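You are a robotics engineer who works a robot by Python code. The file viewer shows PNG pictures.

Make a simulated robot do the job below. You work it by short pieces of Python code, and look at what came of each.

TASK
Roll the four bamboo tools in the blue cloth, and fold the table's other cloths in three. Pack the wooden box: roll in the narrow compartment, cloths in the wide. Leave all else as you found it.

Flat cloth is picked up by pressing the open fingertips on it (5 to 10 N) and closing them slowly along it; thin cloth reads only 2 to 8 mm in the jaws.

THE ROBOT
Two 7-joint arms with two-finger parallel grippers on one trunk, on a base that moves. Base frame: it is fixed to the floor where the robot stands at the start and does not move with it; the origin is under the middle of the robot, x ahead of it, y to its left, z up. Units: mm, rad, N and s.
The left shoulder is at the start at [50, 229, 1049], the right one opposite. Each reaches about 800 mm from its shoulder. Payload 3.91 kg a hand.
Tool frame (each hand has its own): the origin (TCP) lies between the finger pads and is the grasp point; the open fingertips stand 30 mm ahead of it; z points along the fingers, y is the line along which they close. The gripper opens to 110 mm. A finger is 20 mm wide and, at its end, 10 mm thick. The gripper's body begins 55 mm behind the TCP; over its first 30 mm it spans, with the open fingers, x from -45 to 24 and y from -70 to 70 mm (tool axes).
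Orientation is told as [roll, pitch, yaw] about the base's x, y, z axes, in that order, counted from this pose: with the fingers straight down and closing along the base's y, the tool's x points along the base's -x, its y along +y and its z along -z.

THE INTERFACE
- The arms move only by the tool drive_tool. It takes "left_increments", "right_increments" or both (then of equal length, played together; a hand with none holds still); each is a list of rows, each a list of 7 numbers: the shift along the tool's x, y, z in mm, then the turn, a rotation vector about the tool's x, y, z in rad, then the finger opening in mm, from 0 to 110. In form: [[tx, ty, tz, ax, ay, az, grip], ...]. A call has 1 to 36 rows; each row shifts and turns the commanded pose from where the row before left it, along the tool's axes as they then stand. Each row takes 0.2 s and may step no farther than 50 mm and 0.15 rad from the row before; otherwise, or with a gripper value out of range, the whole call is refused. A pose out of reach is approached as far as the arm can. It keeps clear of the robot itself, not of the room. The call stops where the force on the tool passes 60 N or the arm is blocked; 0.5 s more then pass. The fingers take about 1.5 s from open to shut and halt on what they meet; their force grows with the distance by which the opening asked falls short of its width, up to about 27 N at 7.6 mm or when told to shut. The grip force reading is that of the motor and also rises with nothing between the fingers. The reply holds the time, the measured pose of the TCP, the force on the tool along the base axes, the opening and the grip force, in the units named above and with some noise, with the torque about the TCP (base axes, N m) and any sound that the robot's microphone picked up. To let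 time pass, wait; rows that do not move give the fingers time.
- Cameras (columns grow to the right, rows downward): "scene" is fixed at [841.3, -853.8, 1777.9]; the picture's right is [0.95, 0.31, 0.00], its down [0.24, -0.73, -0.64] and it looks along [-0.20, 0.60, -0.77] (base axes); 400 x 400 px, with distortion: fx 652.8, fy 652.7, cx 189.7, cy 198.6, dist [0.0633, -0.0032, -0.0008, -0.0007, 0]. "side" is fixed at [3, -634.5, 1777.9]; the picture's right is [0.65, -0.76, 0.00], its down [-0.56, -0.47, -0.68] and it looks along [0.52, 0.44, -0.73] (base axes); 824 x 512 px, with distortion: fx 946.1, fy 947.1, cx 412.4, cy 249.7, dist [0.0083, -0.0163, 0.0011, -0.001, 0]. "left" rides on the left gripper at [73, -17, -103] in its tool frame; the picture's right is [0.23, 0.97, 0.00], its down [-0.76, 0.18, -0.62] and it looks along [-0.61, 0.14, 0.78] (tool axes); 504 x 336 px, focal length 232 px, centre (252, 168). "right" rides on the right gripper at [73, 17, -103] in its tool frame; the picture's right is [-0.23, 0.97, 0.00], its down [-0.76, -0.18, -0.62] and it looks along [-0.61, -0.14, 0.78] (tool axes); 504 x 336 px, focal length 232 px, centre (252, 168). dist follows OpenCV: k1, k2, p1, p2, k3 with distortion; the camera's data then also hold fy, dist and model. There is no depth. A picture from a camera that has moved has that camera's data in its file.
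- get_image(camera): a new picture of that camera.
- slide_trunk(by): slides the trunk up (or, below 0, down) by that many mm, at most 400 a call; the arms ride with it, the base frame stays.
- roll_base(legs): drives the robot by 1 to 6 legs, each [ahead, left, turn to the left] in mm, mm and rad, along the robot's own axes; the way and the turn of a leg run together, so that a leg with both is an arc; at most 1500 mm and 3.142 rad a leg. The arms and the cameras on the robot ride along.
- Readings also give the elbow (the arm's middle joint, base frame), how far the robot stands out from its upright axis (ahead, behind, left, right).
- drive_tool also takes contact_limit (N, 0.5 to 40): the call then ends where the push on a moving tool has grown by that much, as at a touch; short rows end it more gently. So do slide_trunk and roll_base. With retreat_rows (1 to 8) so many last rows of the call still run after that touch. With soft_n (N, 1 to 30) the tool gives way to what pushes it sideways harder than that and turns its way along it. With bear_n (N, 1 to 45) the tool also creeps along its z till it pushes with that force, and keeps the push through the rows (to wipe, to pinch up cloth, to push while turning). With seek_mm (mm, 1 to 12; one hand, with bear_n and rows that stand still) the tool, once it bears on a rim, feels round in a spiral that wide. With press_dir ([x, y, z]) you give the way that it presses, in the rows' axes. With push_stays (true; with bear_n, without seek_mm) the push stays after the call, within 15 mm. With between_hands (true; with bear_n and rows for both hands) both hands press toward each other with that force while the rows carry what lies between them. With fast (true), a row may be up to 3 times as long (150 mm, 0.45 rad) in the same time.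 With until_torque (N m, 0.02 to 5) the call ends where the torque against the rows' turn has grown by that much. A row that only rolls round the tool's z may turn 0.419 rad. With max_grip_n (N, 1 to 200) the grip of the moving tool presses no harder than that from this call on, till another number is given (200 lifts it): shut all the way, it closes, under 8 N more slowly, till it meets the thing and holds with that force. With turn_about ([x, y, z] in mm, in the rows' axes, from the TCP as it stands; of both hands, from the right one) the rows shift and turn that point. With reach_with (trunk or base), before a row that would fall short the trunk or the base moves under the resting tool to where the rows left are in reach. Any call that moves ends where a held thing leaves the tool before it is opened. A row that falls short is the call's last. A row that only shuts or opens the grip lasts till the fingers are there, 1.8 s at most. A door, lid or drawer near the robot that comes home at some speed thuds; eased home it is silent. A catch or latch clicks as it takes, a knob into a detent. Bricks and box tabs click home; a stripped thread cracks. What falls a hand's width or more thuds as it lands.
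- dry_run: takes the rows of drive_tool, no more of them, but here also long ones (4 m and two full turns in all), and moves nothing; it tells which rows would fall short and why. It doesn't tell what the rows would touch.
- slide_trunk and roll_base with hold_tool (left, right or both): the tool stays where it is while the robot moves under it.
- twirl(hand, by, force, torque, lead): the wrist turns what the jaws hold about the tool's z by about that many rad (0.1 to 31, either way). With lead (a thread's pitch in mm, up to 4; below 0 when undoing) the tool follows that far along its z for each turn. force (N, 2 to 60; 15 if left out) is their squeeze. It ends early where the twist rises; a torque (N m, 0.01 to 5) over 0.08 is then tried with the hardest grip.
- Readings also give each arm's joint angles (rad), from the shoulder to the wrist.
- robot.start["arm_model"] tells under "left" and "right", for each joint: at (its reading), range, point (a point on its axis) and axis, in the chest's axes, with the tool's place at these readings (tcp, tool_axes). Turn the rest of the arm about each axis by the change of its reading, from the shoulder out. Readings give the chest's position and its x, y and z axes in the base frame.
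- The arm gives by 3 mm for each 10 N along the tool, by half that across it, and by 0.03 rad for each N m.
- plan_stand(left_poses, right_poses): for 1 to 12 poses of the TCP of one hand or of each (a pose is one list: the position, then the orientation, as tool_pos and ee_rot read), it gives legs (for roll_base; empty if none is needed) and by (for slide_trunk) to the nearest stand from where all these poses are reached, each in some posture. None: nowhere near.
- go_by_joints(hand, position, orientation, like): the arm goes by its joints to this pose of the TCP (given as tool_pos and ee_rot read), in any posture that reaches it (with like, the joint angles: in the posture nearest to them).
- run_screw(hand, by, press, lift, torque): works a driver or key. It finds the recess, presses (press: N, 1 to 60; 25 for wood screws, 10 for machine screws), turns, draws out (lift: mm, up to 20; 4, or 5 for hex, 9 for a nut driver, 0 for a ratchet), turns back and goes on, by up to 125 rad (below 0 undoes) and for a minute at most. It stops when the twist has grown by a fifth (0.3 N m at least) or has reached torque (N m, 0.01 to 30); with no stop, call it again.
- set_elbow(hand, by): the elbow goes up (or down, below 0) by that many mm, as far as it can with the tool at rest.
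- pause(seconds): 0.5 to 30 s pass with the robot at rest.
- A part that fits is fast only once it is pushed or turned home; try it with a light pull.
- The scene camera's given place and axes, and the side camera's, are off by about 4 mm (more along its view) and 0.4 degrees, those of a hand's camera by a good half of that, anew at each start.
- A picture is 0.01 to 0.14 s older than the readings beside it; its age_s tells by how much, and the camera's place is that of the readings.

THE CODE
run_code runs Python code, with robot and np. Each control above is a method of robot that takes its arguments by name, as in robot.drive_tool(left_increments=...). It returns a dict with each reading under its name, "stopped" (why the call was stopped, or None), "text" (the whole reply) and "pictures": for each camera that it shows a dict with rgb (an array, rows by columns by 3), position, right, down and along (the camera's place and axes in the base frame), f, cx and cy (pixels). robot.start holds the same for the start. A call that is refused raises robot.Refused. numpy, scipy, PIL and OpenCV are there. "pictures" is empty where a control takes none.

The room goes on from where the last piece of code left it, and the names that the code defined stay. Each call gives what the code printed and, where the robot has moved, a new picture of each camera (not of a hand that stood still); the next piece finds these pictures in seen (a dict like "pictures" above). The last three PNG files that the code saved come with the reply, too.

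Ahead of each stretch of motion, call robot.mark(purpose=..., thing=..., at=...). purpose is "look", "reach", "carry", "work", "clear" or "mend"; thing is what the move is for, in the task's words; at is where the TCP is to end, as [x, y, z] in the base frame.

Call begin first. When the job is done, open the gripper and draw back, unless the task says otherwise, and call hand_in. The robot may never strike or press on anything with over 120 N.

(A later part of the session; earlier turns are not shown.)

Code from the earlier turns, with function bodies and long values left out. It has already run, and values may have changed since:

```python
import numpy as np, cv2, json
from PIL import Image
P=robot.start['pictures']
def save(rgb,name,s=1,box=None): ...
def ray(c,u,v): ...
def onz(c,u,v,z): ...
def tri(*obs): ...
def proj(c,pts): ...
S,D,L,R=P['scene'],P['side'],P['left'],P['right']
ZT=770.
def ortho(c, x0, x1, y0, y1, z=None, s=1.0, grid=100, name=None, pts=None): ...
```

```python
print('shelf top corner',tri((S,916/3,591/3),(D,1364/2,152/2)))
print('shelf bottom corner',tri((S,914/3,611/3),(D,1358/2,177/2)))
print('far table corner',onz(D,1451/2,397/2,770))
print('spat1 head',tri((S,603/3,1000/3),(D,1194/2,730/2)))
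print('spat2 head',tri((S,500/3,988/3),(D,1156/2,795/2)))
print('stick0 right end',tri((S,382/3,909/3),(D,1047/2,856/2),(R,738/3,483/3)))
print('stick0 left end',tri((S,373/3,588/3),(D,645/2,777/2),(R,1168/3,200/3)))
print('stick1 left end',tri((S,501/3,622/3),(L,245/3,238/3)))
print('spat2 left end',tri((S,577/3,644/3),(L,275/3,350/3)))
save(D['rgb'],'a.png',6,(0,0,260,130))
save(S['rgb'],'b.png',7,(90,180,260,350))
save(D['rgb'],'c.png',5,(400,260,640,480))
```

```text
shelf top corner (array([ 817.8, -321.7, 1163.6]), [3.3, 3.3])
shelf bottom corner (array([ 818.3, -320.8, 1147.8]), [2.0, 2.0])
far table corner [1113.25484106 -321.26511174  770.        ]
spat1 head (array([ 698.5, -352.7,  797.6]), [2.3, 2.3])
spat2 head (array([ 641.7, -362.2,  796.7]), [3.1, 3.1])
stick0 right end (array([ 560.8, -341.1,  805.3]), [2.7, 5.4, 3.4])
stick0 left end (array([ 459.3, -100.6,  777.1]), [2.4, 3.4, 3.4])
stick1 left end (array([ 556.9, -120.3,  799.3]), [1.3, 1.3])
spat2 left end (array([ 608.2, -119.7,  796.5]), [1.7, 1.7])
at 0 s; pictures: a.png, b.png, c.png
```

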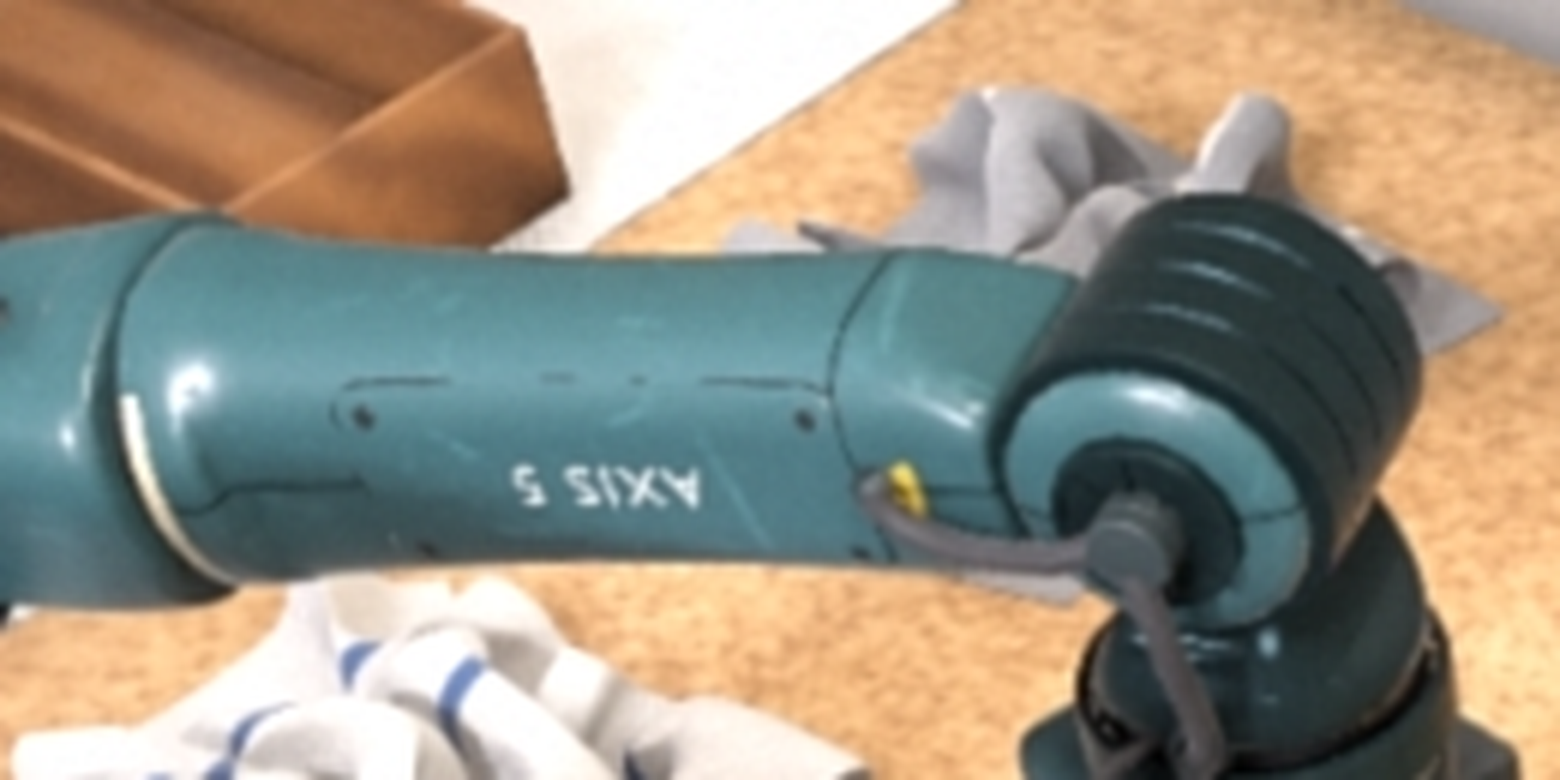

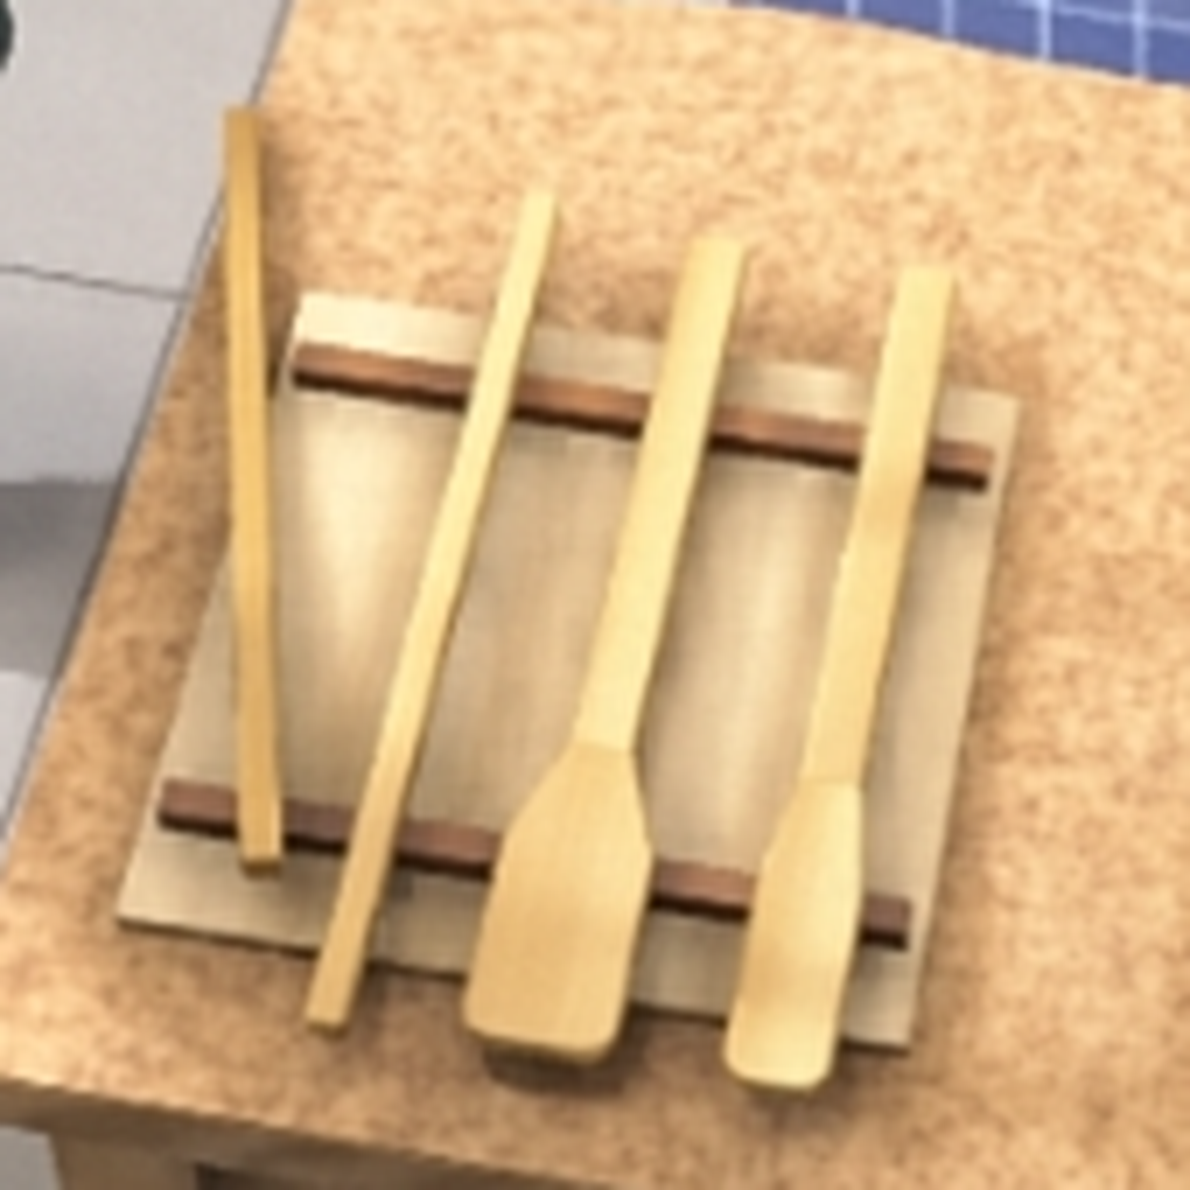

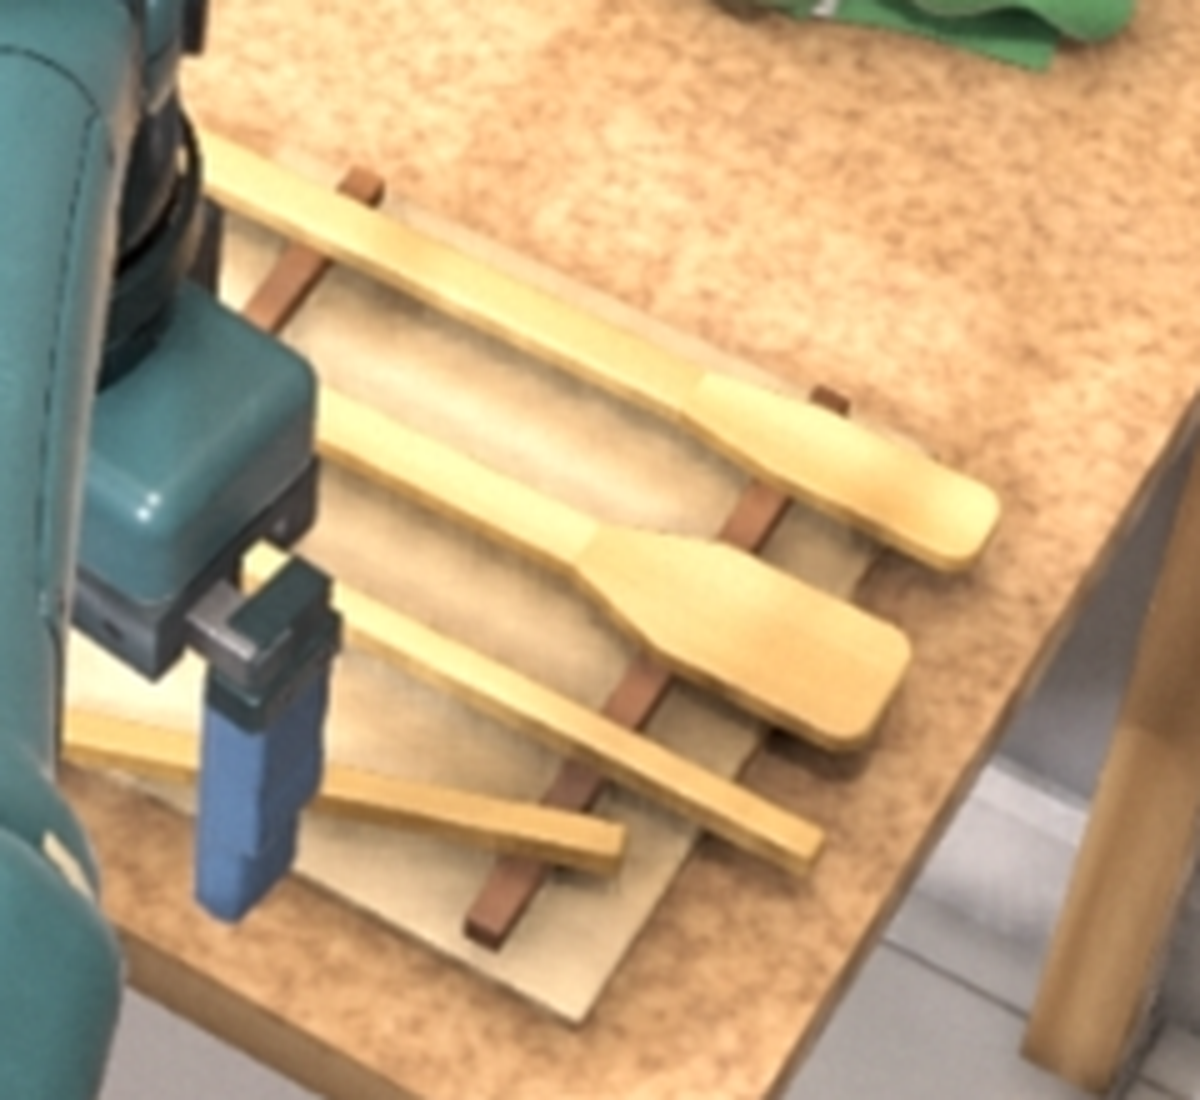

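```python
lib=r'''
import numpy as np, cv2
from PIL import Image
from scipy.spatial.transform import Rotation as Ro, Slerp
from scipy.optimize import least_squares
A_T=np.radians(7.4); O_T=np.array([497.,-401.,0.])
RT=Ro.from_euler('z',A_T).as_matrix()
def B(p):  # table (u,v,z) -> base
    return np.array(p,float)@RT.T+O_T
def T(p):
    return (np.array(p,float)-O_T)@RT
R0=np.diag([-1.,1,-1])
def rot_of(e): return Ro.from_euler('xyz',e).as_matrix()@R0
def eul_of(R): return Ro.from_matrix(R@R0).as_euler('xyz')
def RH(yaw,lean=0,side=0):
    # table-frame hand orientation -> base. yaw deg; lean>0: wrist leans away from robot (+u); side>0: wrist leans to +v
    return RT@Ro.from_euler('y',lean,degrees=True).as_matrix()@Ro.from_euler('x',-side,degrees=True).as_matrix()@Ro.from_euler('z',yaw,degrees=True).as_matrix()@R0
'''
open('lib0.py','w').write(lib); exec(lib)
for y in (60,100,140):
    o,d=ray(S,91,182); print('knee front',(o+d*(y-o[1])/d[1]).round())
print('foot',onz(S,54,262,0).round(), onz(S,15,330,0).round())
print('table legs',T(onz(D,157/2,857/2,0)).round(),T(onz(D,1240/2,955/2,0)).round())
print('robot',T([0,0,0]))
for n,p in dict(nl=(452,299,770),nr=(491,-30,770),fl=onz(D,571/2,232/2,772),fr=onz(D,899/2,379/2,772)).items(): print(n,T(p).round())
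AM=robot.start['arm_model']
def fk(h,q):
    m=AM[h]; Rm=np.eye(3); t=np.zeros(3); pts=[]
    for i in range(7):
        a=np.array(m['axis'][i]);a=a/np.linalg.norm(a);p=np.array(m['point'][i])
        pts.append(Rm@p+t)
        Ri=Ro.from_rotvec(a*(q[i]-m['at'][i])).as_matrix()
        t=Rm@(p-Ri@p)+t; Rm=Rm@Ri
    return Rm@np.array(m['tcp'])+t, Rm@np.array(m['tool_axes']).T, pts
print(fk('left',AM['left']['at'])[:2])
def orthoT(c,u0,u1,v0,v1,z=None,s=1.0,grid=50,name=None,pts=None):
    if z is None: z=ZT
    H=int((u1-u0)*s);W=int((v1-v0)*s)
    us=u1-(np.arange(H)+.5)/s; vs=v1-(np.arange(W)+.5)/s
    X,Y=np.meshgrid(us,vs,indexing='ij')
    uv=proj(c,B(np.stack([X.ravel(),Y.ravel(),np.full(X.size,z)],1))).astype(np.float32)
    im=cv2.remap(np.ascontiguousarray(c['rgb']).astype(np.uint8),uv[:,0].reshape(H,W),uv[:,1].reshape(H,W),cv2.INTER_CUBIC)
    if grid:
        ov=im.copy()
        xs=range(int(np.ceil(u0/grid))*grid,int(u1)+1,grid); ys=range(int(np.ceil(v0/grid))*grid,int(v1)+1,grid)
        for x in xs: r=int((u1-x)*s);cv2.line(ov,(0,r),(W,r),(255,0,0),1)
        for y in ys: q=int((v1-y)*s);cv2.line(ov,(q,0),(q,H),(255,0,0),1)
        im=cv2.addWeighted(ov,.3,im,.7,0)
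        for x in xs: r=int((u1-x)*s);cv2.putText(im,str(x),(2,r-2),0,.45,(200,0,0),1,cv2.LINE_AA)
        for y in ys: q=int((v1-y)*s);cv2.putText(im,str(y),(q+2,12),0,.45,(200,0,0),1,cv2.LINE_AA)
    if pts is not None:
        for p in pts: cv2.circle(im,(int((v1-p[1])*s),int((u1-p[0])*s)),4,(255,0,255),1,cv2.LINE_AA)
    if name: Image.fromarray(im).save(name)
    return im
ims=[orthoT(c,-40,260,0,330,z=797,s=2) for c in (S,D,R,L)]
Image.fromarray(np.vstack([np.hstack(ims[:2]),np.hstack(ims[2:])])).save('a.png')
```

```text
knee front [291.  60. 580.]
knee front [267. 100. 528.]
knee front [243. 140. 476.]
foot [ 49. 148.   0.] [  46. -111.    0.]
table legs [  29. 1057.   -0.] [562.  15.   0.]
robot [-441.21353348  461.67154761    0.        ]
nl [ 46. 700. 770.]
nr [ 42. 369. 770.]
fl [409. 688. 772.]
fr [406. 365. 772.]
(array([494.2,  76.8, -67.9]), array([[-1.0e+00, -5.4e-03,  4.2e-03],
       [-5.4e-03,  1.0e+00, -9.0e-04],
       [-4.2e-03, -1.0e-03, -1.0e+00]]))
at 0 s; pictures: a.png
```

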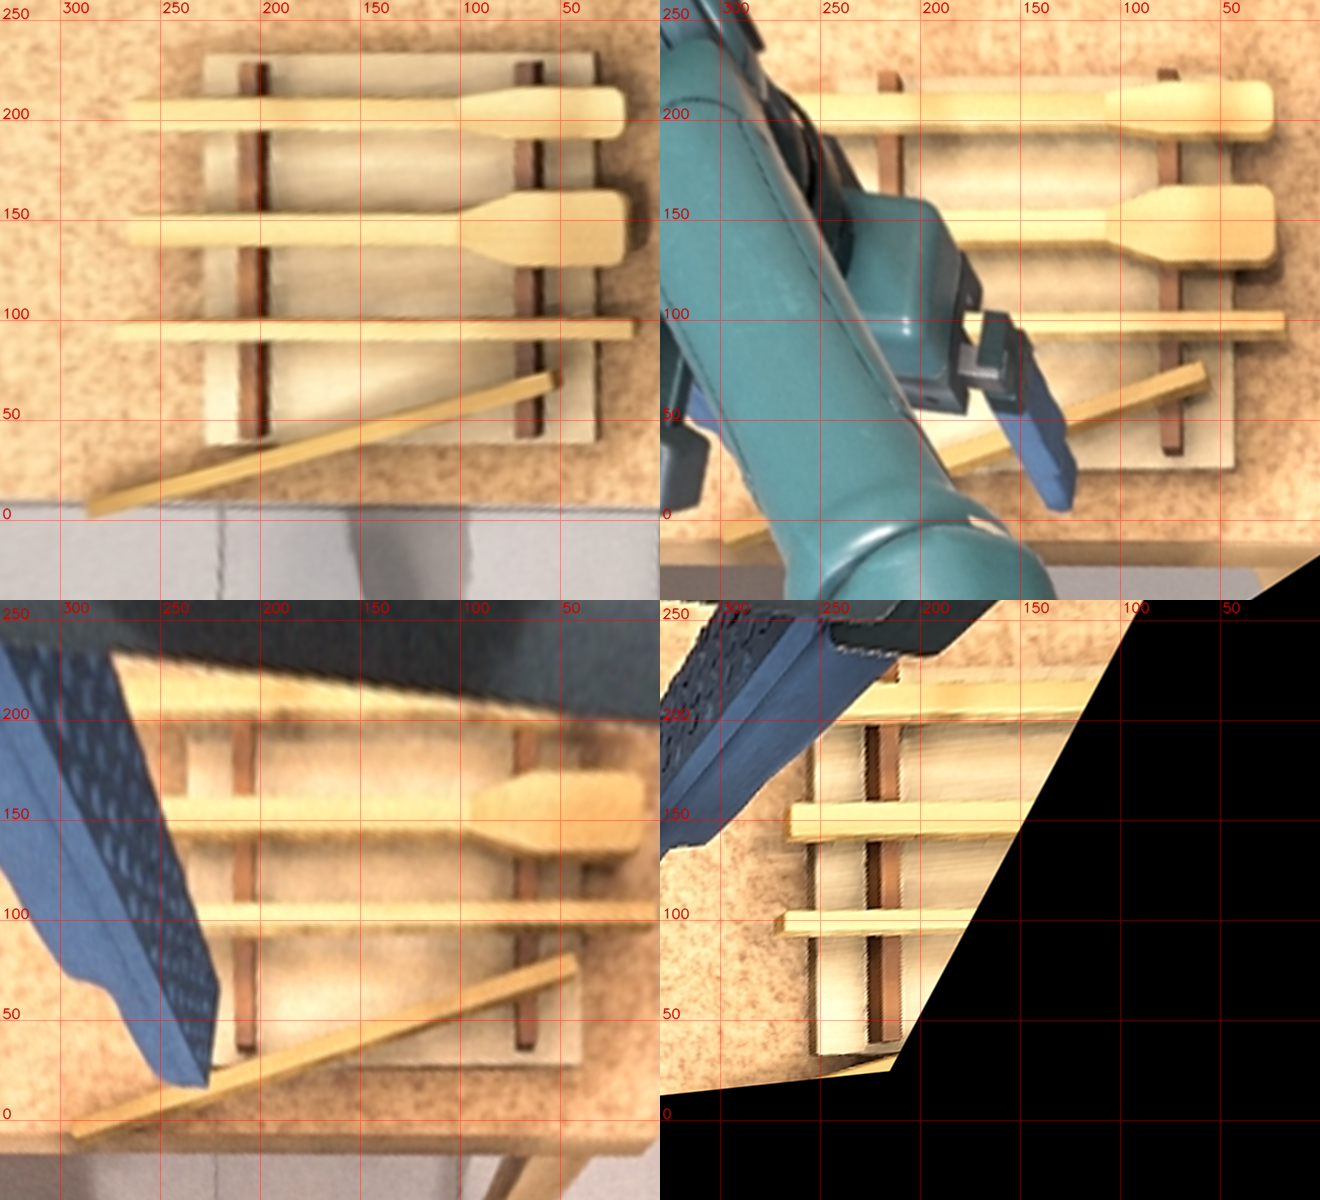

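```python
def ik(h,p,R,q0,chest,Rc,elbow_w=0.002,qref=None):
    m=AM[h];lo,hi=np.array(m['range']).T
    pc=Rc.T@(np.array(p)-chest);Rr=Rc.T@R
    qref=np.array(q0 if qref is None else qref)
    def f(q):
        t,Rm,_=fk(h,q)
        return np.r_[(t-pc)/100,Ro.from_matrix(Rm@Rr.T).as_rotvec()*2,elbow_w*10*(q-qref)]
    s=least_squares(f,np.clip(q0,lo+.02,hi-.02),bounds=(lo+.01,hi-.01),max_nfev=60)
    t,Rm,pts=fk(h,s.x)
    return s.x,np.linalg.norm(t-pc),np.linalg.norm(Ro.from_matrix(Rm@Rr.T).as_rotvec()),Rc@pts[3]+chest
np.set_printoptions(precision=2,suppress=True,linewidth=160)
chest=B([-300,532,1049])
for h,sg in (('right',-1),('left',1)):
  for nm,q0 in (('unflip',[1.2,1.2,1.0*-sg,1.7,-1.3,1.5,-sg*-2.0 if h=='left' else 2.0]),('flip',[1.2,1.2,1.0*-sg,1.7,1.7,-1.5,-1.0])):
    if h=='left': q0=list(AM['left']['at']); q0[4:]=([-1.3,1.6,2.4] if nm=='unflip' else [1.8,-1.6,-0.6])
    else: q0=list(AM['right']['at']); q0[4:]=([-.9,1.5,2.2] if nm=='unflip' else [2.2,-1.5,-.9])
    print(h,nm)
    for lean in (0,-25,-50,0,25,50):
        R=RH(-sg*90,lean); tip=B([130,532+sg*70,785]); p=tip-R[:,2]*20
        q,e,er,el=ik(h,p,R,q0,chest,RT); q0=q
        print(lean,q,round(e,1),round(er,2),T(el).round())
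```

```text
right unflip
0 [-1.14  2.56  0.94  2.   -1.39  0.91  2.83] 46.8 0.18 [  -2.  145. 1149.]
-25 [-1.14  2.56  0.93  2.1  -1.77  0.87  2.99] 41.8 0.23 [  -2.  145. 1149.]
-50 [-1.14  2.56  0.93  2.15 -2.04  0.89  2.99] 57.8 0.49 [  -2.  145. 1149.]
0 [-1.14  2.56  0.94  2.   -1.4   0.91  2.83] 46.8 0.18 [  -2.  145. 1149.]
25 [-1.14  2.56  0.9   1.83 -0.93  1.04  2.49] 70.1 0.29 [  -2.  145. 1149.]
50 [-1.14  2.56  0.82  1.72 -0.61  1.2   2.33] 101.7 0.46 [  -2.  144. 1147.]
right flip
0 [-1.14  2.56  0.94  2.    1.75 -0.91 -0.31] 46.9 0.18 [  -2.  145. 1149.]
-25 [-1.14  2.56  0.9   2.21  1.11 -0.9   0.18] 40.5 0.15 [  -2.  145. 1149.]
-50 [-1.14  2.56  0.77  2.38  0.49 -1.04  0.58] 54.7 0.22 [  -2.  143. 1146.]
0 [-1.14  2.56  0.94  2.    1.75 -0.91 -0.31] 46.9 0.18 [  -2.  145. 1149.]
25 [-1.14  2.56  0.9   1.83  2.21 -1.04 -0.65] 70.2 0.29 [  -2.  145. 1149.]
50 [-1.14  2.56  0.82  1.72  2.53 -1.2  -0.81] 101.7 0.46 [  -2.  144. 1147.]
left unflip
0 [ 1.58  0.46 -1.76  1.78 -1.6   1.39  2.89] 0.0 0.0 [  36.  882. 1049.]
-25 [ 1.09  0.51 -1.33  2.09 -2.38  1.72  2.99] 0.0 0.0 [  1. 896. 924.]
-50 [ 0.97  0.54 -1.4   2.24 -2.85  1.71  2.99] 9.4 0.11 [-21. 904. 895.]
0 [ 1.01  0.37 -1.05  1.78 -2.06  1.93  2.75] 0.0 0.0 [  4. 858. 899.]
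25 [ 1.14  0.28 -1.13  1.35 -1.67  2.    2.62] 0.0 0.0 [ 28. 830. 929.]
50 [ 1.4   0.11 -1.72  0.79 -1.    2.    2.33] 0.1 0.0 [ 55. 774. 992.]
left flip
0 [ 1.58  0.47 -1.75  1.78  1.54 -1.4  -0.26] 0.0 0.0 [  36.  883. 1047.]
-25 [ 1.56  0.51 -1.81  2.09  0.99 -1.4   0.11] 0.0 0.0 [  30.  895. 1040.]
-50 [ 1.47  0.45 -1.98  2.25  0.38 -1.6   0.41] 0.0 0.0 [  34.  881. 1012.]
0 [ 1.38  0.48 -1.51  1.78  1.4  -1.58 -0.27] 0.0 0.0 [ 30. 885. 997.]
25 [ 1.33  0.34 -1.44  1.35  1.71 -1.8  -0.52] 0.0 0.0 [ 41. 844. 980.]
50 [ 1.4   0.11 -1.73  0.79  2.14 -2.   -0.82] 0.1 0.0 [ 55. 774. 993.]
at 0 s; pictures: none, as the robot has not moved
```

```python
rng=np.random.default_rng(0)
ch0=np.array([0,0,1049.]);I3=np.eye(3)
Rr=RT.T@RH(90);Rl=RT.T@RH(-90)
sol=[]
for i in range(30):
    q0=np.array([1.4,.6,0,1.7,0,0,0])+rng.uniform(-1,1,7)*np.array([.4,.3,2,.2,2.5,1.8,2.5])
    q,e,er,el=ik('right',[392,-389,900],Rr,q0,ch0,I3)
    if e<1 and er<.01 and el[1]<-300: sol.append((q,el))
for q,el in sol: print(q,el.round())
print(ik('left',[355,190,920],Rl,[1.4,.5,-1.5,1.8,1.4,-1.6,-.3],ch0,I3))
```

```text
[-0.37  2.56 -0.15  1.93 -0.67  0.83  1.68] [ 161. -403. 1282.]
[ 0.73  1.18 -0.41  1.93 -1.73  2.    2.11] [ 146. -513.  969.]
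[-0.42  2.04  0.28  1.93 -1.22  1.27  2.04] [ 127. -503. 1173.]
[ 1.19  1.35 -1.    1.93  1.56 -1.78 -1.01] [ 133. -528. 1027.]
[-0.37  2.56 -0.15  1.93 -0.67  0.83  1.68] [ 161. -403. 1282.]
[-0.36  2.49 -0.1   1.93 -0.77  0.87  1.75] [ 154. -419. 1271.]
[-0.48  1.96  0.4   1.93 -1.28  1.35  2.07] [ 125. -513. 1151.]
[ 0.73  1.18 -0.41  1.93  1.41 -2.   -1.03] [ 147. -513.  969.]
[ 0.73  1.18 -0.41  1.93  1.41 -2.   -1.03] [ 147. -513.  969.]
[ 1.94  1.37 -1.85  1.93 -1.47  1.62  2.12] [ 127. -529. 1073.]
[-0.68  1.86  0.67  1.93  1.77 -1.47 -1.04] [ 124. -523. 1116.]
[ 0.73  1.18 -0.41  1.93 -1.73  2.    2.11] [ 146. -513.  969.]
(array([ 1.55,  0.93, -1.33,  2.2 ,  1.7 , -1.76, -0.29]), np.float64(0.012610321312019605), np.float64(2.7975998658141e-05), array([ 251.29,  465.56, 1050.14]))
at 0 s; pictures: none, as the robot has not moved
```

```python
lib2=r'''
from scipy.interpolate import PchipInterpolator, CubicHermiteSpline
st=None; CMD={}
def cur(h,off=30.,s=None):
    s=s or st
    R=rot_of(s[h+'_ee_rot']); p=np.array(s[h+'_tool_pos'])+R[:,2]*off
    l,sd,y=Ro.from_matrix(RT.T@R@R0).as_euler('YXZ',degrees=True)
    return np.r_[T(p),y,l,-sd,s[h+'_opening']]
def upd(r,show=True):
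    global st
    st=r
    if show:
        if r['stopped']: print('STOPPED:',r['stopped'])
        for h in ('left','right'):
            print(h[0],'tip',cur(h).round(1),'F',(np.array(r[h+'_wrist_force'])@RT).round(1),'g',r[h+'_gripper_force'],'q',np.array(r[h+'_joint angles']).round(2),'el',T(r[h+'_elbow']).round())
        x=r['robot x, y, heading']; print('t',r['clock'],'base',T([x[0],x[1],0])[:2].round(),round(np.degrees(x[2]-A_T),1),'chest z',r['chest position'][2])
        known=('clock','left_','right_','trunk travel','robot x','stands out','chest ')
        for ln in r['text'].split('\n'):
            if ln.strip() and not ln.startswith(known): print('  >>',ln)
    return r
def pose_of(k,off=30.):
    R=RH(k[3],k[4],k[5]); return B(k[:3])-R[:,2]*off,R
'''
open('lib1.py','w').write(lib2); exec(lib2)
st=robot.start
robot.mark(purpose='reach',thing='bamboo tools',at=[392,-389,920])
r=upd(robot.go_by_joints(hand='right',position=[392,-389,920],orientation=list(eul_of(Rr)),like=[1.5,1.35,-1.35,1.93,1.6,-1.7,-1.0]))
robot.mark(purpose='reach',thing='blue cloth',at=[345,190,920])
r=upd(robot.go_by_joints(hand='left',position=[345,190,920],orientation=list(eul_of(Rl)),like=[1.55,.93,-1.33,2.2,1.7,-1.76,-.29]))
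```

```text
l tip [ 59.  474.3 951.5  -7.1  -0.3   0.1 110. ] F [ 0.2  0.2 -0.2] g 0.0 q [ 1.83  0.39 -1.56  1.44 -1.35  1.71 -2.06] el [ -67.  744. 1125.]
r tip [-102.3   25.6  890.    82.7    0.    -0.   110. ] F [-0.2  0.2 -0.2] g 0.1 q [ 1.46  1.36 -1.25  1.92  1.62 -1.78 -1.01] el [-377.  -79. 1047.]
t 5.6 base [-441.  460.] -7.5 chest z 1049.5
l tip [-74.8 606.3 890.1 -97.3  -0.1   0.1 110. ] F [ 0.1 -0.  -0.3] g 0.1 q [ 1.53  0.94 -1.3   2.24  1.7  -1.77 -0.27] el [-135.  895. 1047.]
r tip [-102.2   25.6  889.8   82.7   -0.1    0.   110. ] F [-0.2  0.1  0. ] g 0.1 q [ 1.47  1.36 -1.26  1.92  1.62 -1.77 -1.01] el [-377.  -79. 1048.]
t 10.6 base [-441.  460.] -7.5 chest z 1050.4
at 11 s; pictures: scene, right, left, side
```

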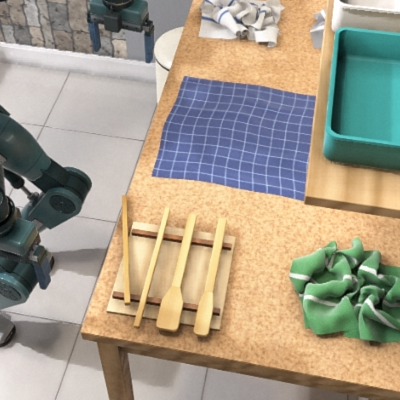

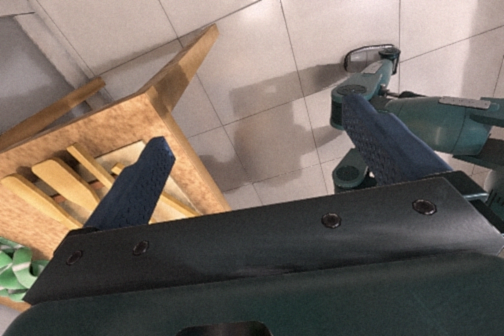

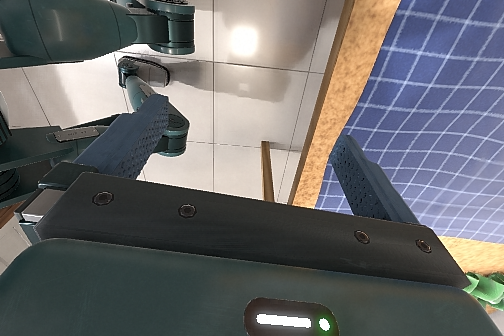

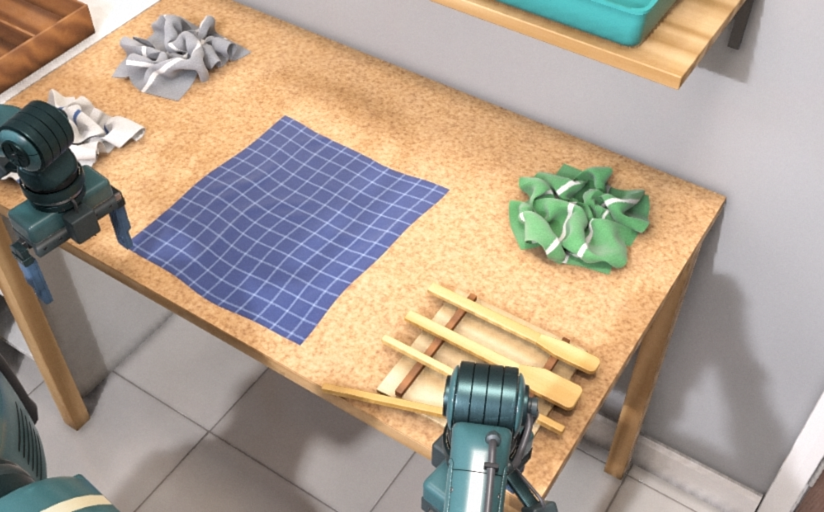

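```python
P1=dict(seen)
D1=seen['side'];S1=seen['scene']
save(D1['rgb'],'a.png',6,(0,0,260,140))
orthoT(D1,-50,650,-50,1400,s=1.1,grid=100,name='b.png')
save(S1['rgb'],'c.png',6,(130,0,340,120))
```

```text
at 11 s; pictures: a.png, b.png, c.png
```

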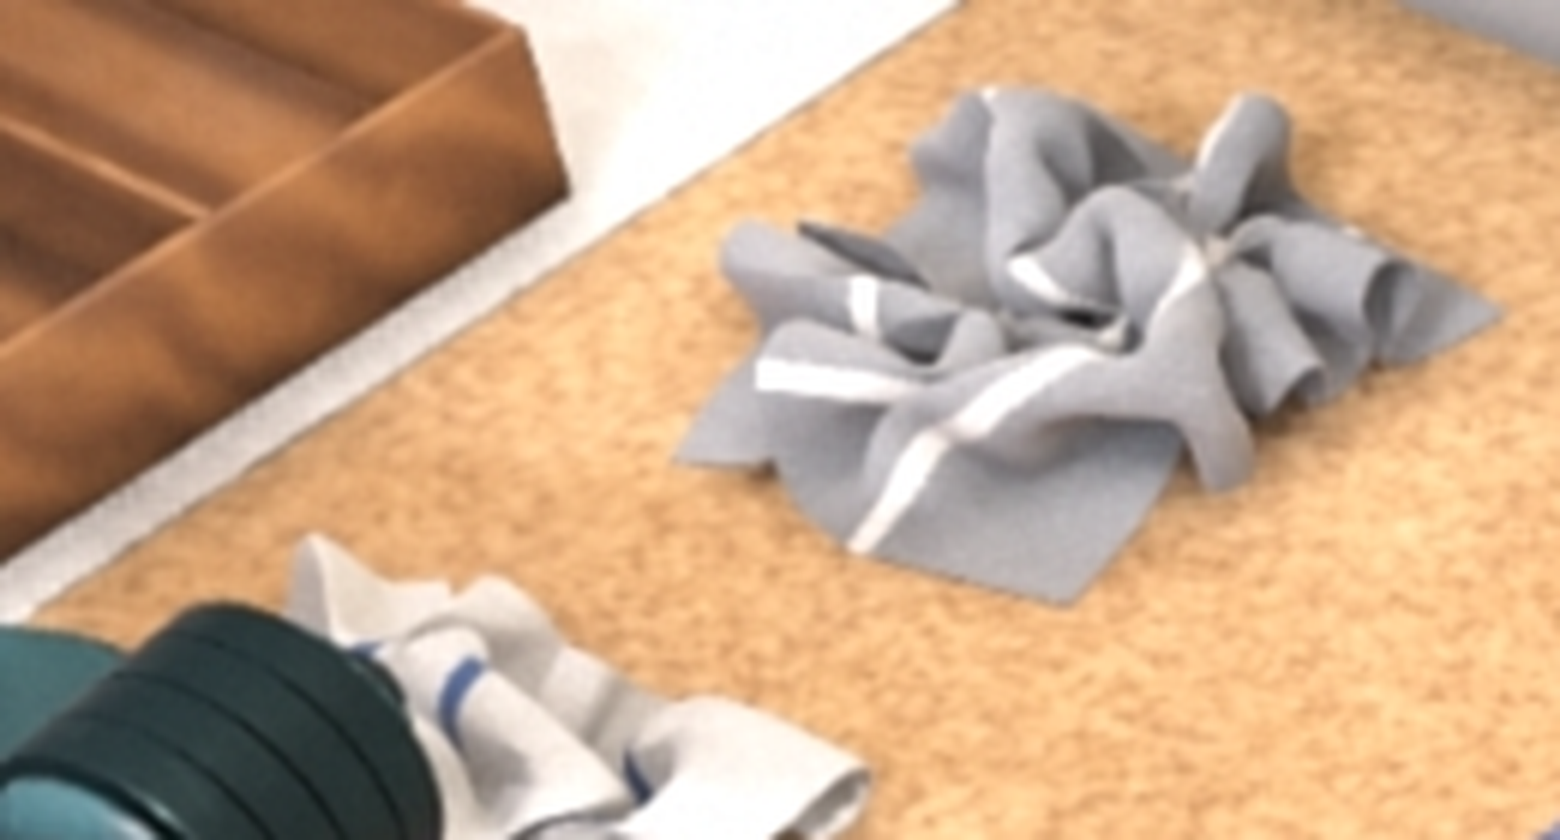

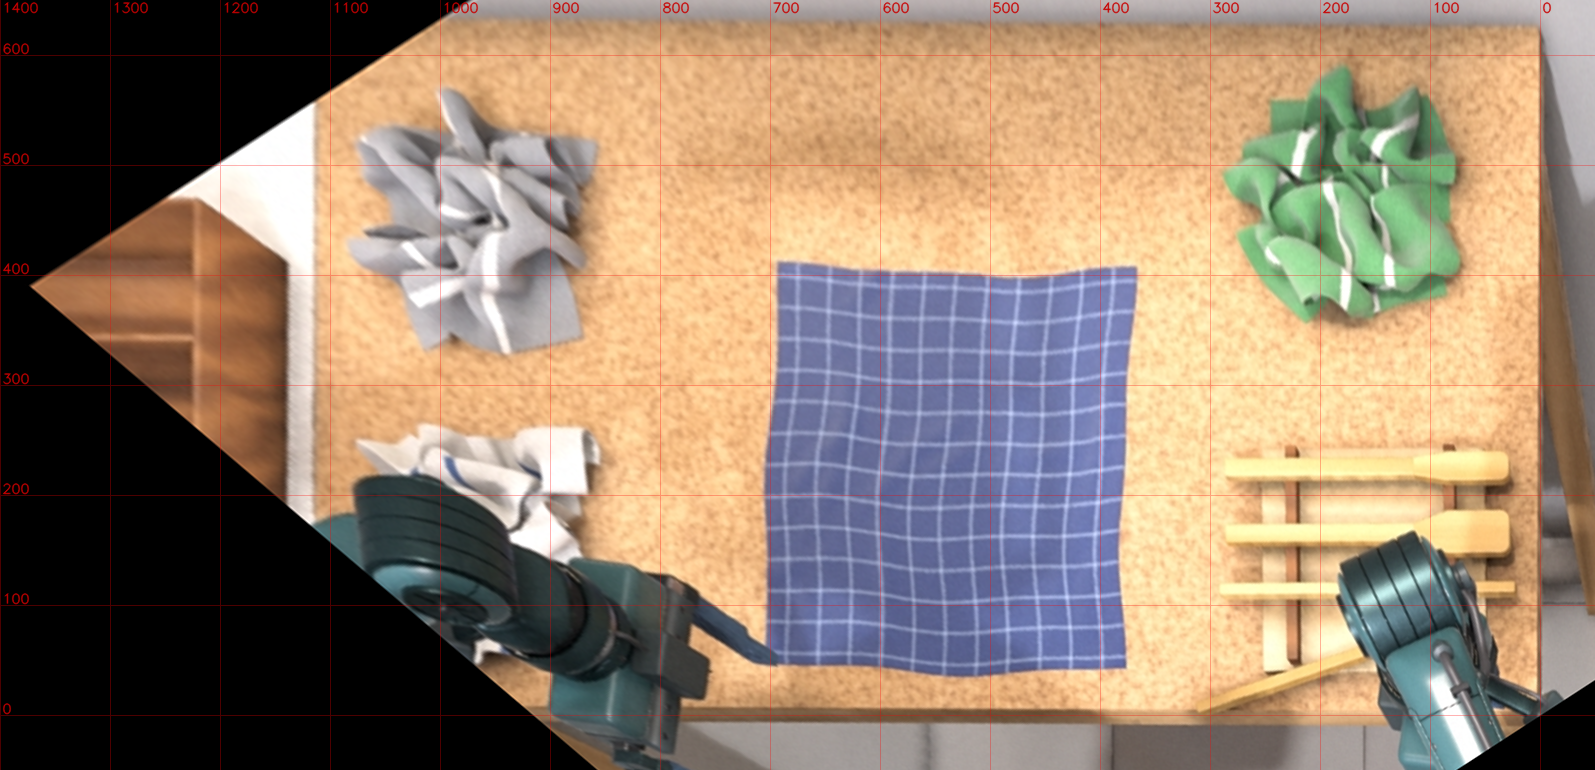

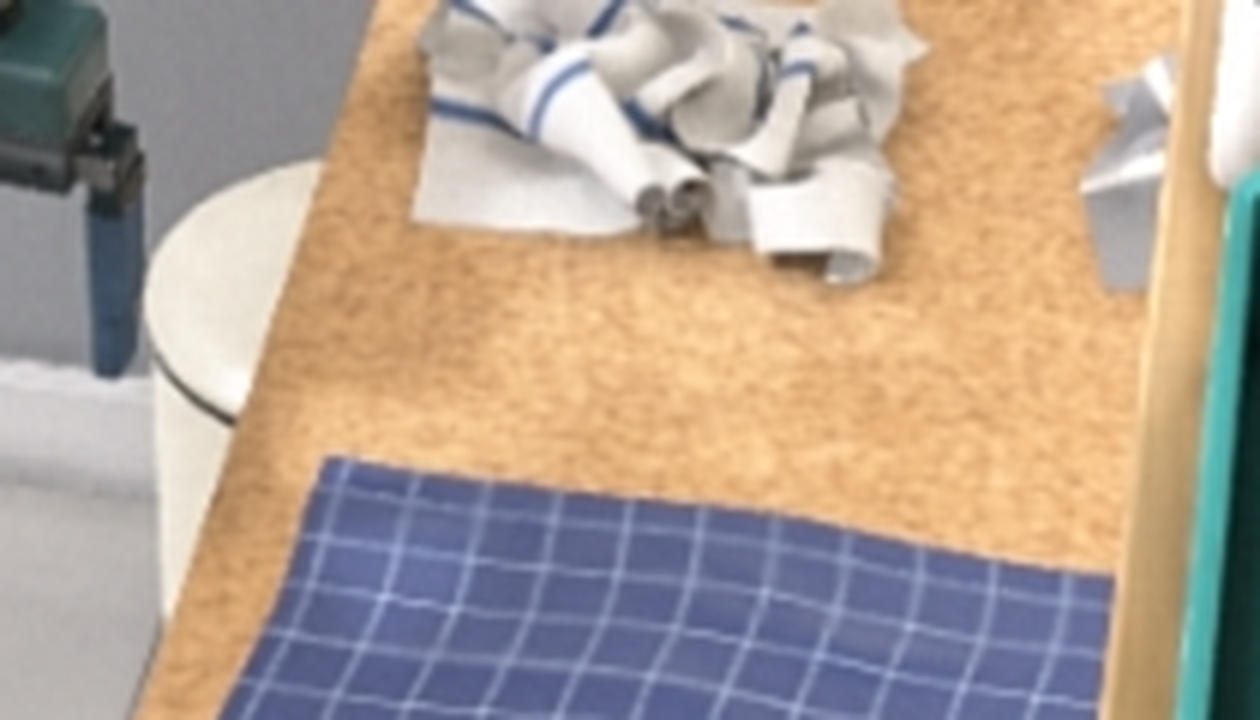

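```python
print('wall base',T(onz(S,0,58,0)).round(),T(onz(S,140,84,0)).round())
for z in (300,350,400,450): print('bin lid left edge',z,T(onz(S1,130+145/6,300/6,z)).round())
print('bin',T(onz(L,1380/3,60/3,0)).round(),T(onz(L,1340/3,10/3,0)).round())
def base_leg(u,v,hd=0.):
    x=np.array(st['robot x, y, heading']); tgt=B([u,v,0])[:2]; dth=A_T+np.radians(hd)-x[2]
    d=tgt-x[:2]; a=-(x[2]+dth/2); k=1/np.sinc(dth/2/np.pi)
    return [float(k*(np.cos(a)*d[0]-np.sin(a)*d[1])),float(k*(np.sin(a)*d[0]+np.cos(a)*d[1])),float(dth)]
lg=base_leg(-295,531);print(lg)
robot.mark(purpose='reach',thing='bamboo tools',at=B([97,142,920]).tolist())
r=upd(robot.roll_base(legs=[lg]))
```

```text
wall base [-924. 1558.   -0.] [-304. 1510.    0.]
bin lid left edge 300 [-197. 1361.  300.]
bin lid left edge 350 [-181. 1298.  350.]
bin lid left edge 400 [-165. 1235.  400.]
bin lid left edge 450 [-149. 1173.  450.]
bin [  16. 1294.    0.] [ -29. 1208.    0.]
[140.99181884997412, 80.9527242282391, 0.1311543646475804]
l tip [ 48.4 726.4 889.6 -89.7  -0.    0.2 110. ] F [ 0.   0.3 -0.3] g 0.2 q [ 1.53  0.94 -1.3   2.24  1.7  -1.77 -0.27] el [ -50. 1004. 1047.]
r tip [ 98.4 147.5 889.9  90.4  -0.1  -0.  110. ] F [-0.3 -0.1 -0.1] g 0.0 q [ 1.47  1.36 -1.26  1.92  1.62 -1.77 -1.01] el [-160.    7. 1048.]
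t 12.3 base [-299.  535.] 0.3 chest z 1050.4
at 12 s; pictures: scene, right, left, side
```

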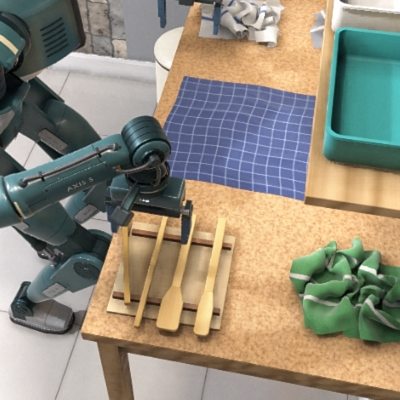

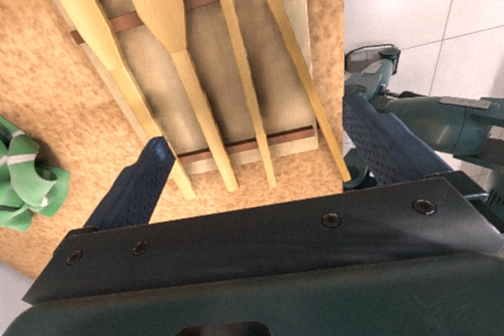

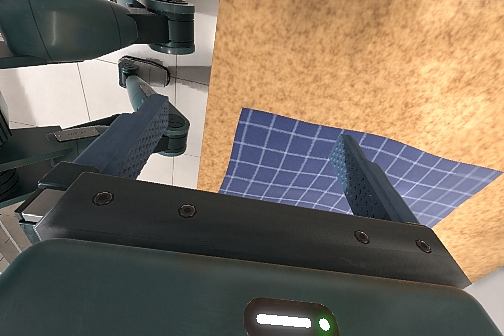

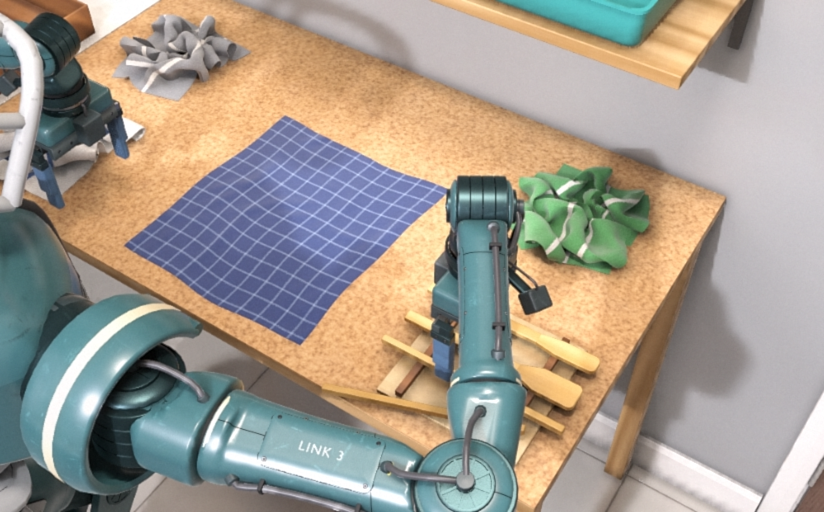

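```python
P2=dict(seen);R2=seen['right'];L2=seen['left']
def overlay_fingers(c,h,s,name,sc=3):
    R=rot_of(s[h+'_ee_rot']);p=np.array(s[h+'_tool_pos']);o=s[h+'_opening']/2
    im=np.array(Image.fromarray(c['rgb']).resize((c['rgb'].shape[1]*sc,c['rgb'].shape[0]*sc),Image.LANCZOS))
    for sg in (-1,1):
        pts=np.array([[10,sg*o,30],[-10,sg*o,30],[-10,sg*(o+10),30],[10,sg*(o+10),30],[10,sg*o,30],[10,sg*o,-30]])@R.T+p
        uv=(proj(c,pts)+.5)*sc
        cv2.polylines(im,[uv.astype(np.int32)],False,(255,0,0),1,cv2.LINE_AA)
    Image.fromarray(im).save(name)
overlay_fingers(R2,'right',st,'a.png')
orthoT(R2,-40,260,40,340,z=797,s=3,name='b.png')
```

```text
at 12 s; pictures: a.png, b.png
```

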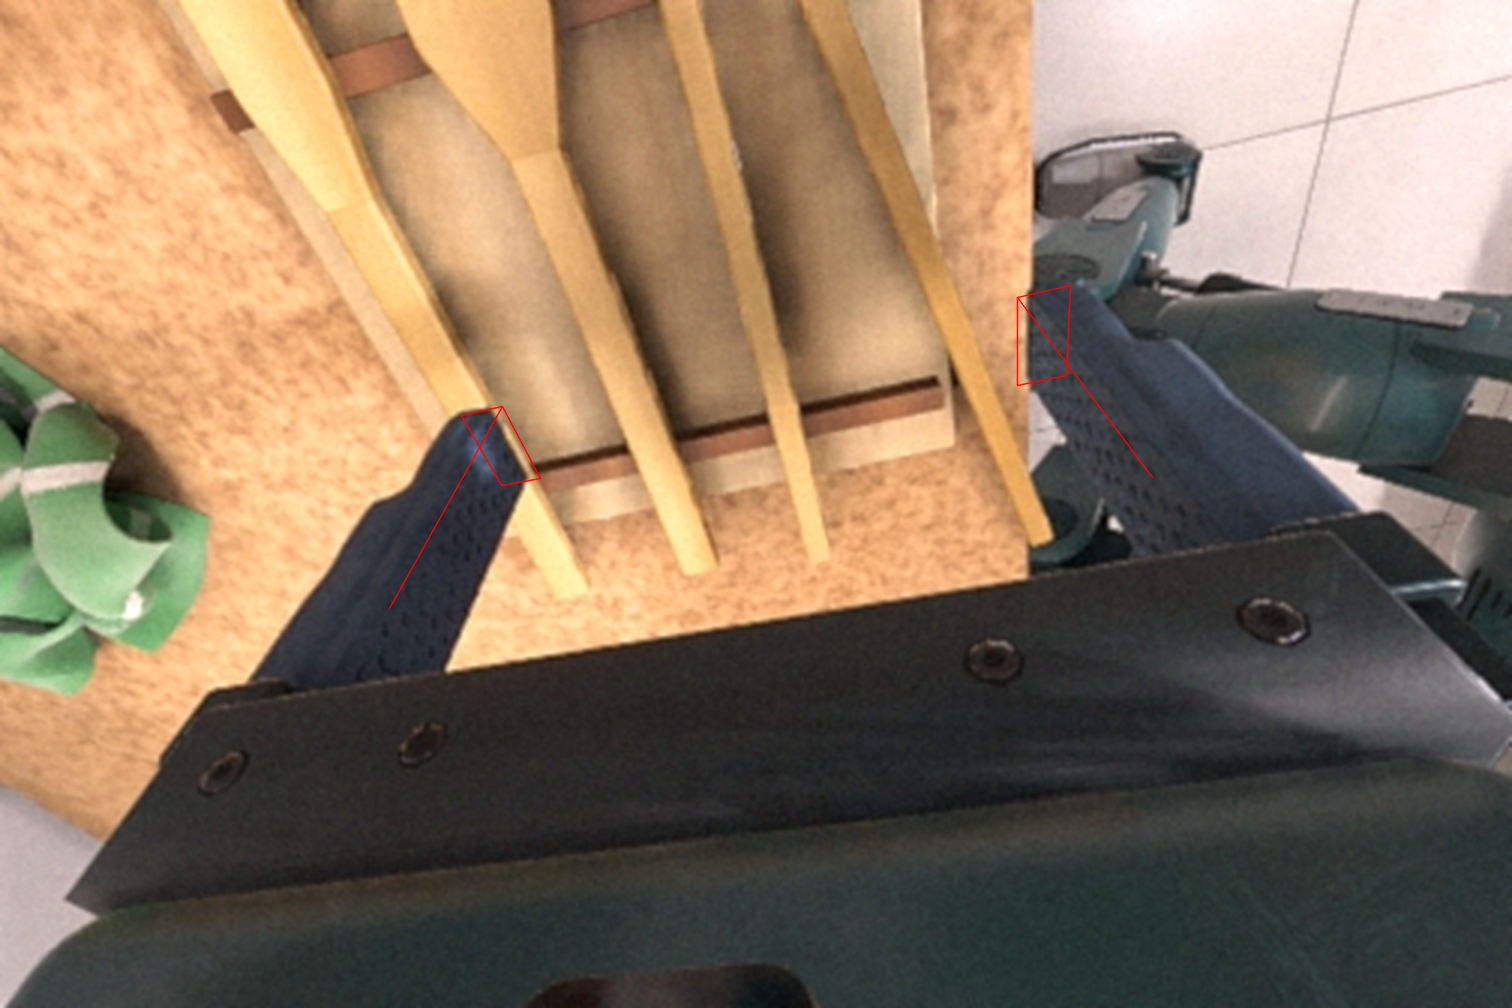

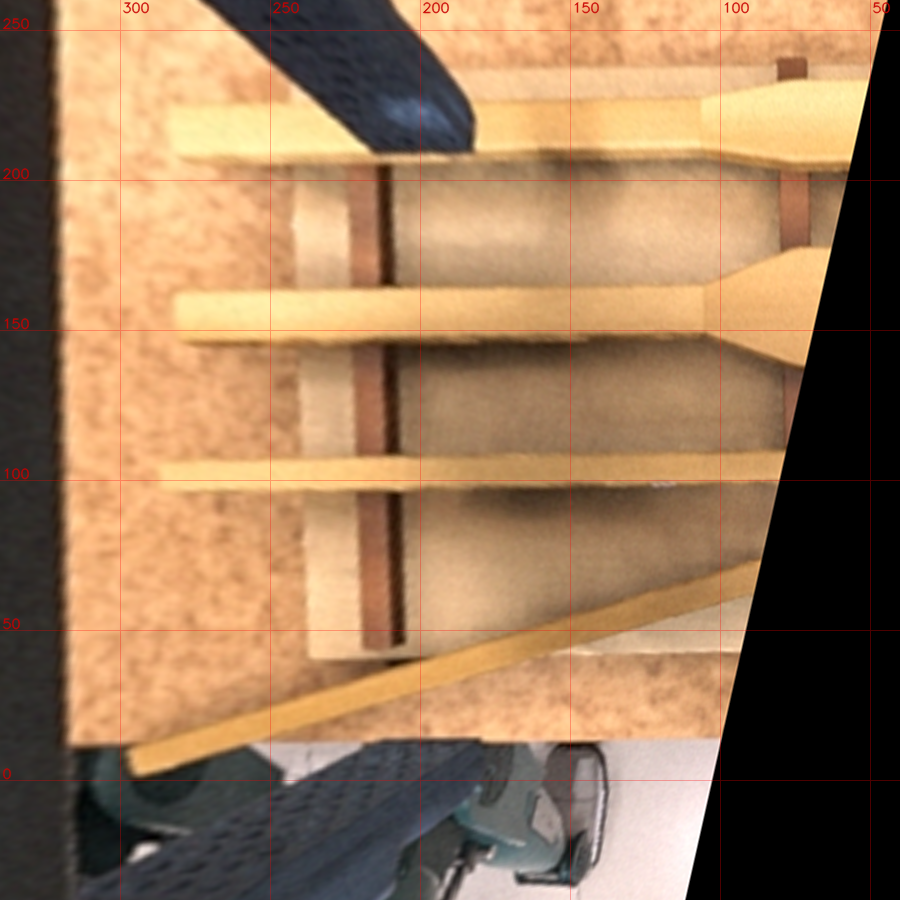

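```python
def px(x,y,s=1,ox=0,oy=0): return (ox+(x+.5)/s-.5, oy+(y+.5)/s-.5)
obsR=dict(An=(534,154),Bn=(347,207),Ae=(699,570),Be=(571,594),s1=(819,559),s0=(1041,540),tr=(954,445))
obsS=dict(An=(603,747),Bn=(833,782),Ae=(722,240),Be=(927,268),s1=(540,190),s0=(242,108),tr=(303,296))
for k in obsR:
    p,e=tri((R2,*px(*obsR[k],3)),(S,*px(*obsS[k],7,90,180)));print(k,T(p).round(1),e)
for k,o in dict(An=(586,545),Bn=(693,392)).items():
    p,e=tri((D,*px(*o,5,400,260)),(S,*px(*obsS[k],7,90,180)));print('DS',k,T(p).round(1),e)
    p,e=tri((D,*px(*o,5,400,260)),(R2,*px(*obsR[k],3)));print('DR',k,T(p).round(1),e)
save(D1['rgb'],'a.png',7,(300,270,480,430))
print(R2['position'],T(R2['position']),R2['age_s'])
ims=[orthoT(c,0,420,560,860,z=770,s=2) for c in (L2,D1,S1)]
Image.fromarray(np.hstack(ims)).save('b.png')
```

```text
An [150.2 100.4 805.6] [5.1, 5.1]
Bn [207.7 100.1 809.5] [5.7, 5.7]
Ae [147.5 252.4 820.9] [4.5, 4.5]
Be [202.8 255.  819.3] [4.9, 4.9]
s1 [ 99.1 247.2 834.1] [2.5, 2.5]
s0 [ 18.5 254.  838.3] [1.5, 1.5]
tr [ 47.2 203.7 834.8] [4.8, 4.8]
DS An [146.3 104.9 795.9] [2.8, 2.8]
DR An [163.2 110.8 775.2] [2.7, 2.7]
DS Bn [204.7 105.2 795.9] [2.5, 2.5]
DR Bn [238.6 115.2 758.7] [5.1, 5.1]
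[ 568.2 -317.3 1022.8] [  81.39   73.83 1022.8 ] 0.032
at 12 s; pictures: a.png, b.png
```

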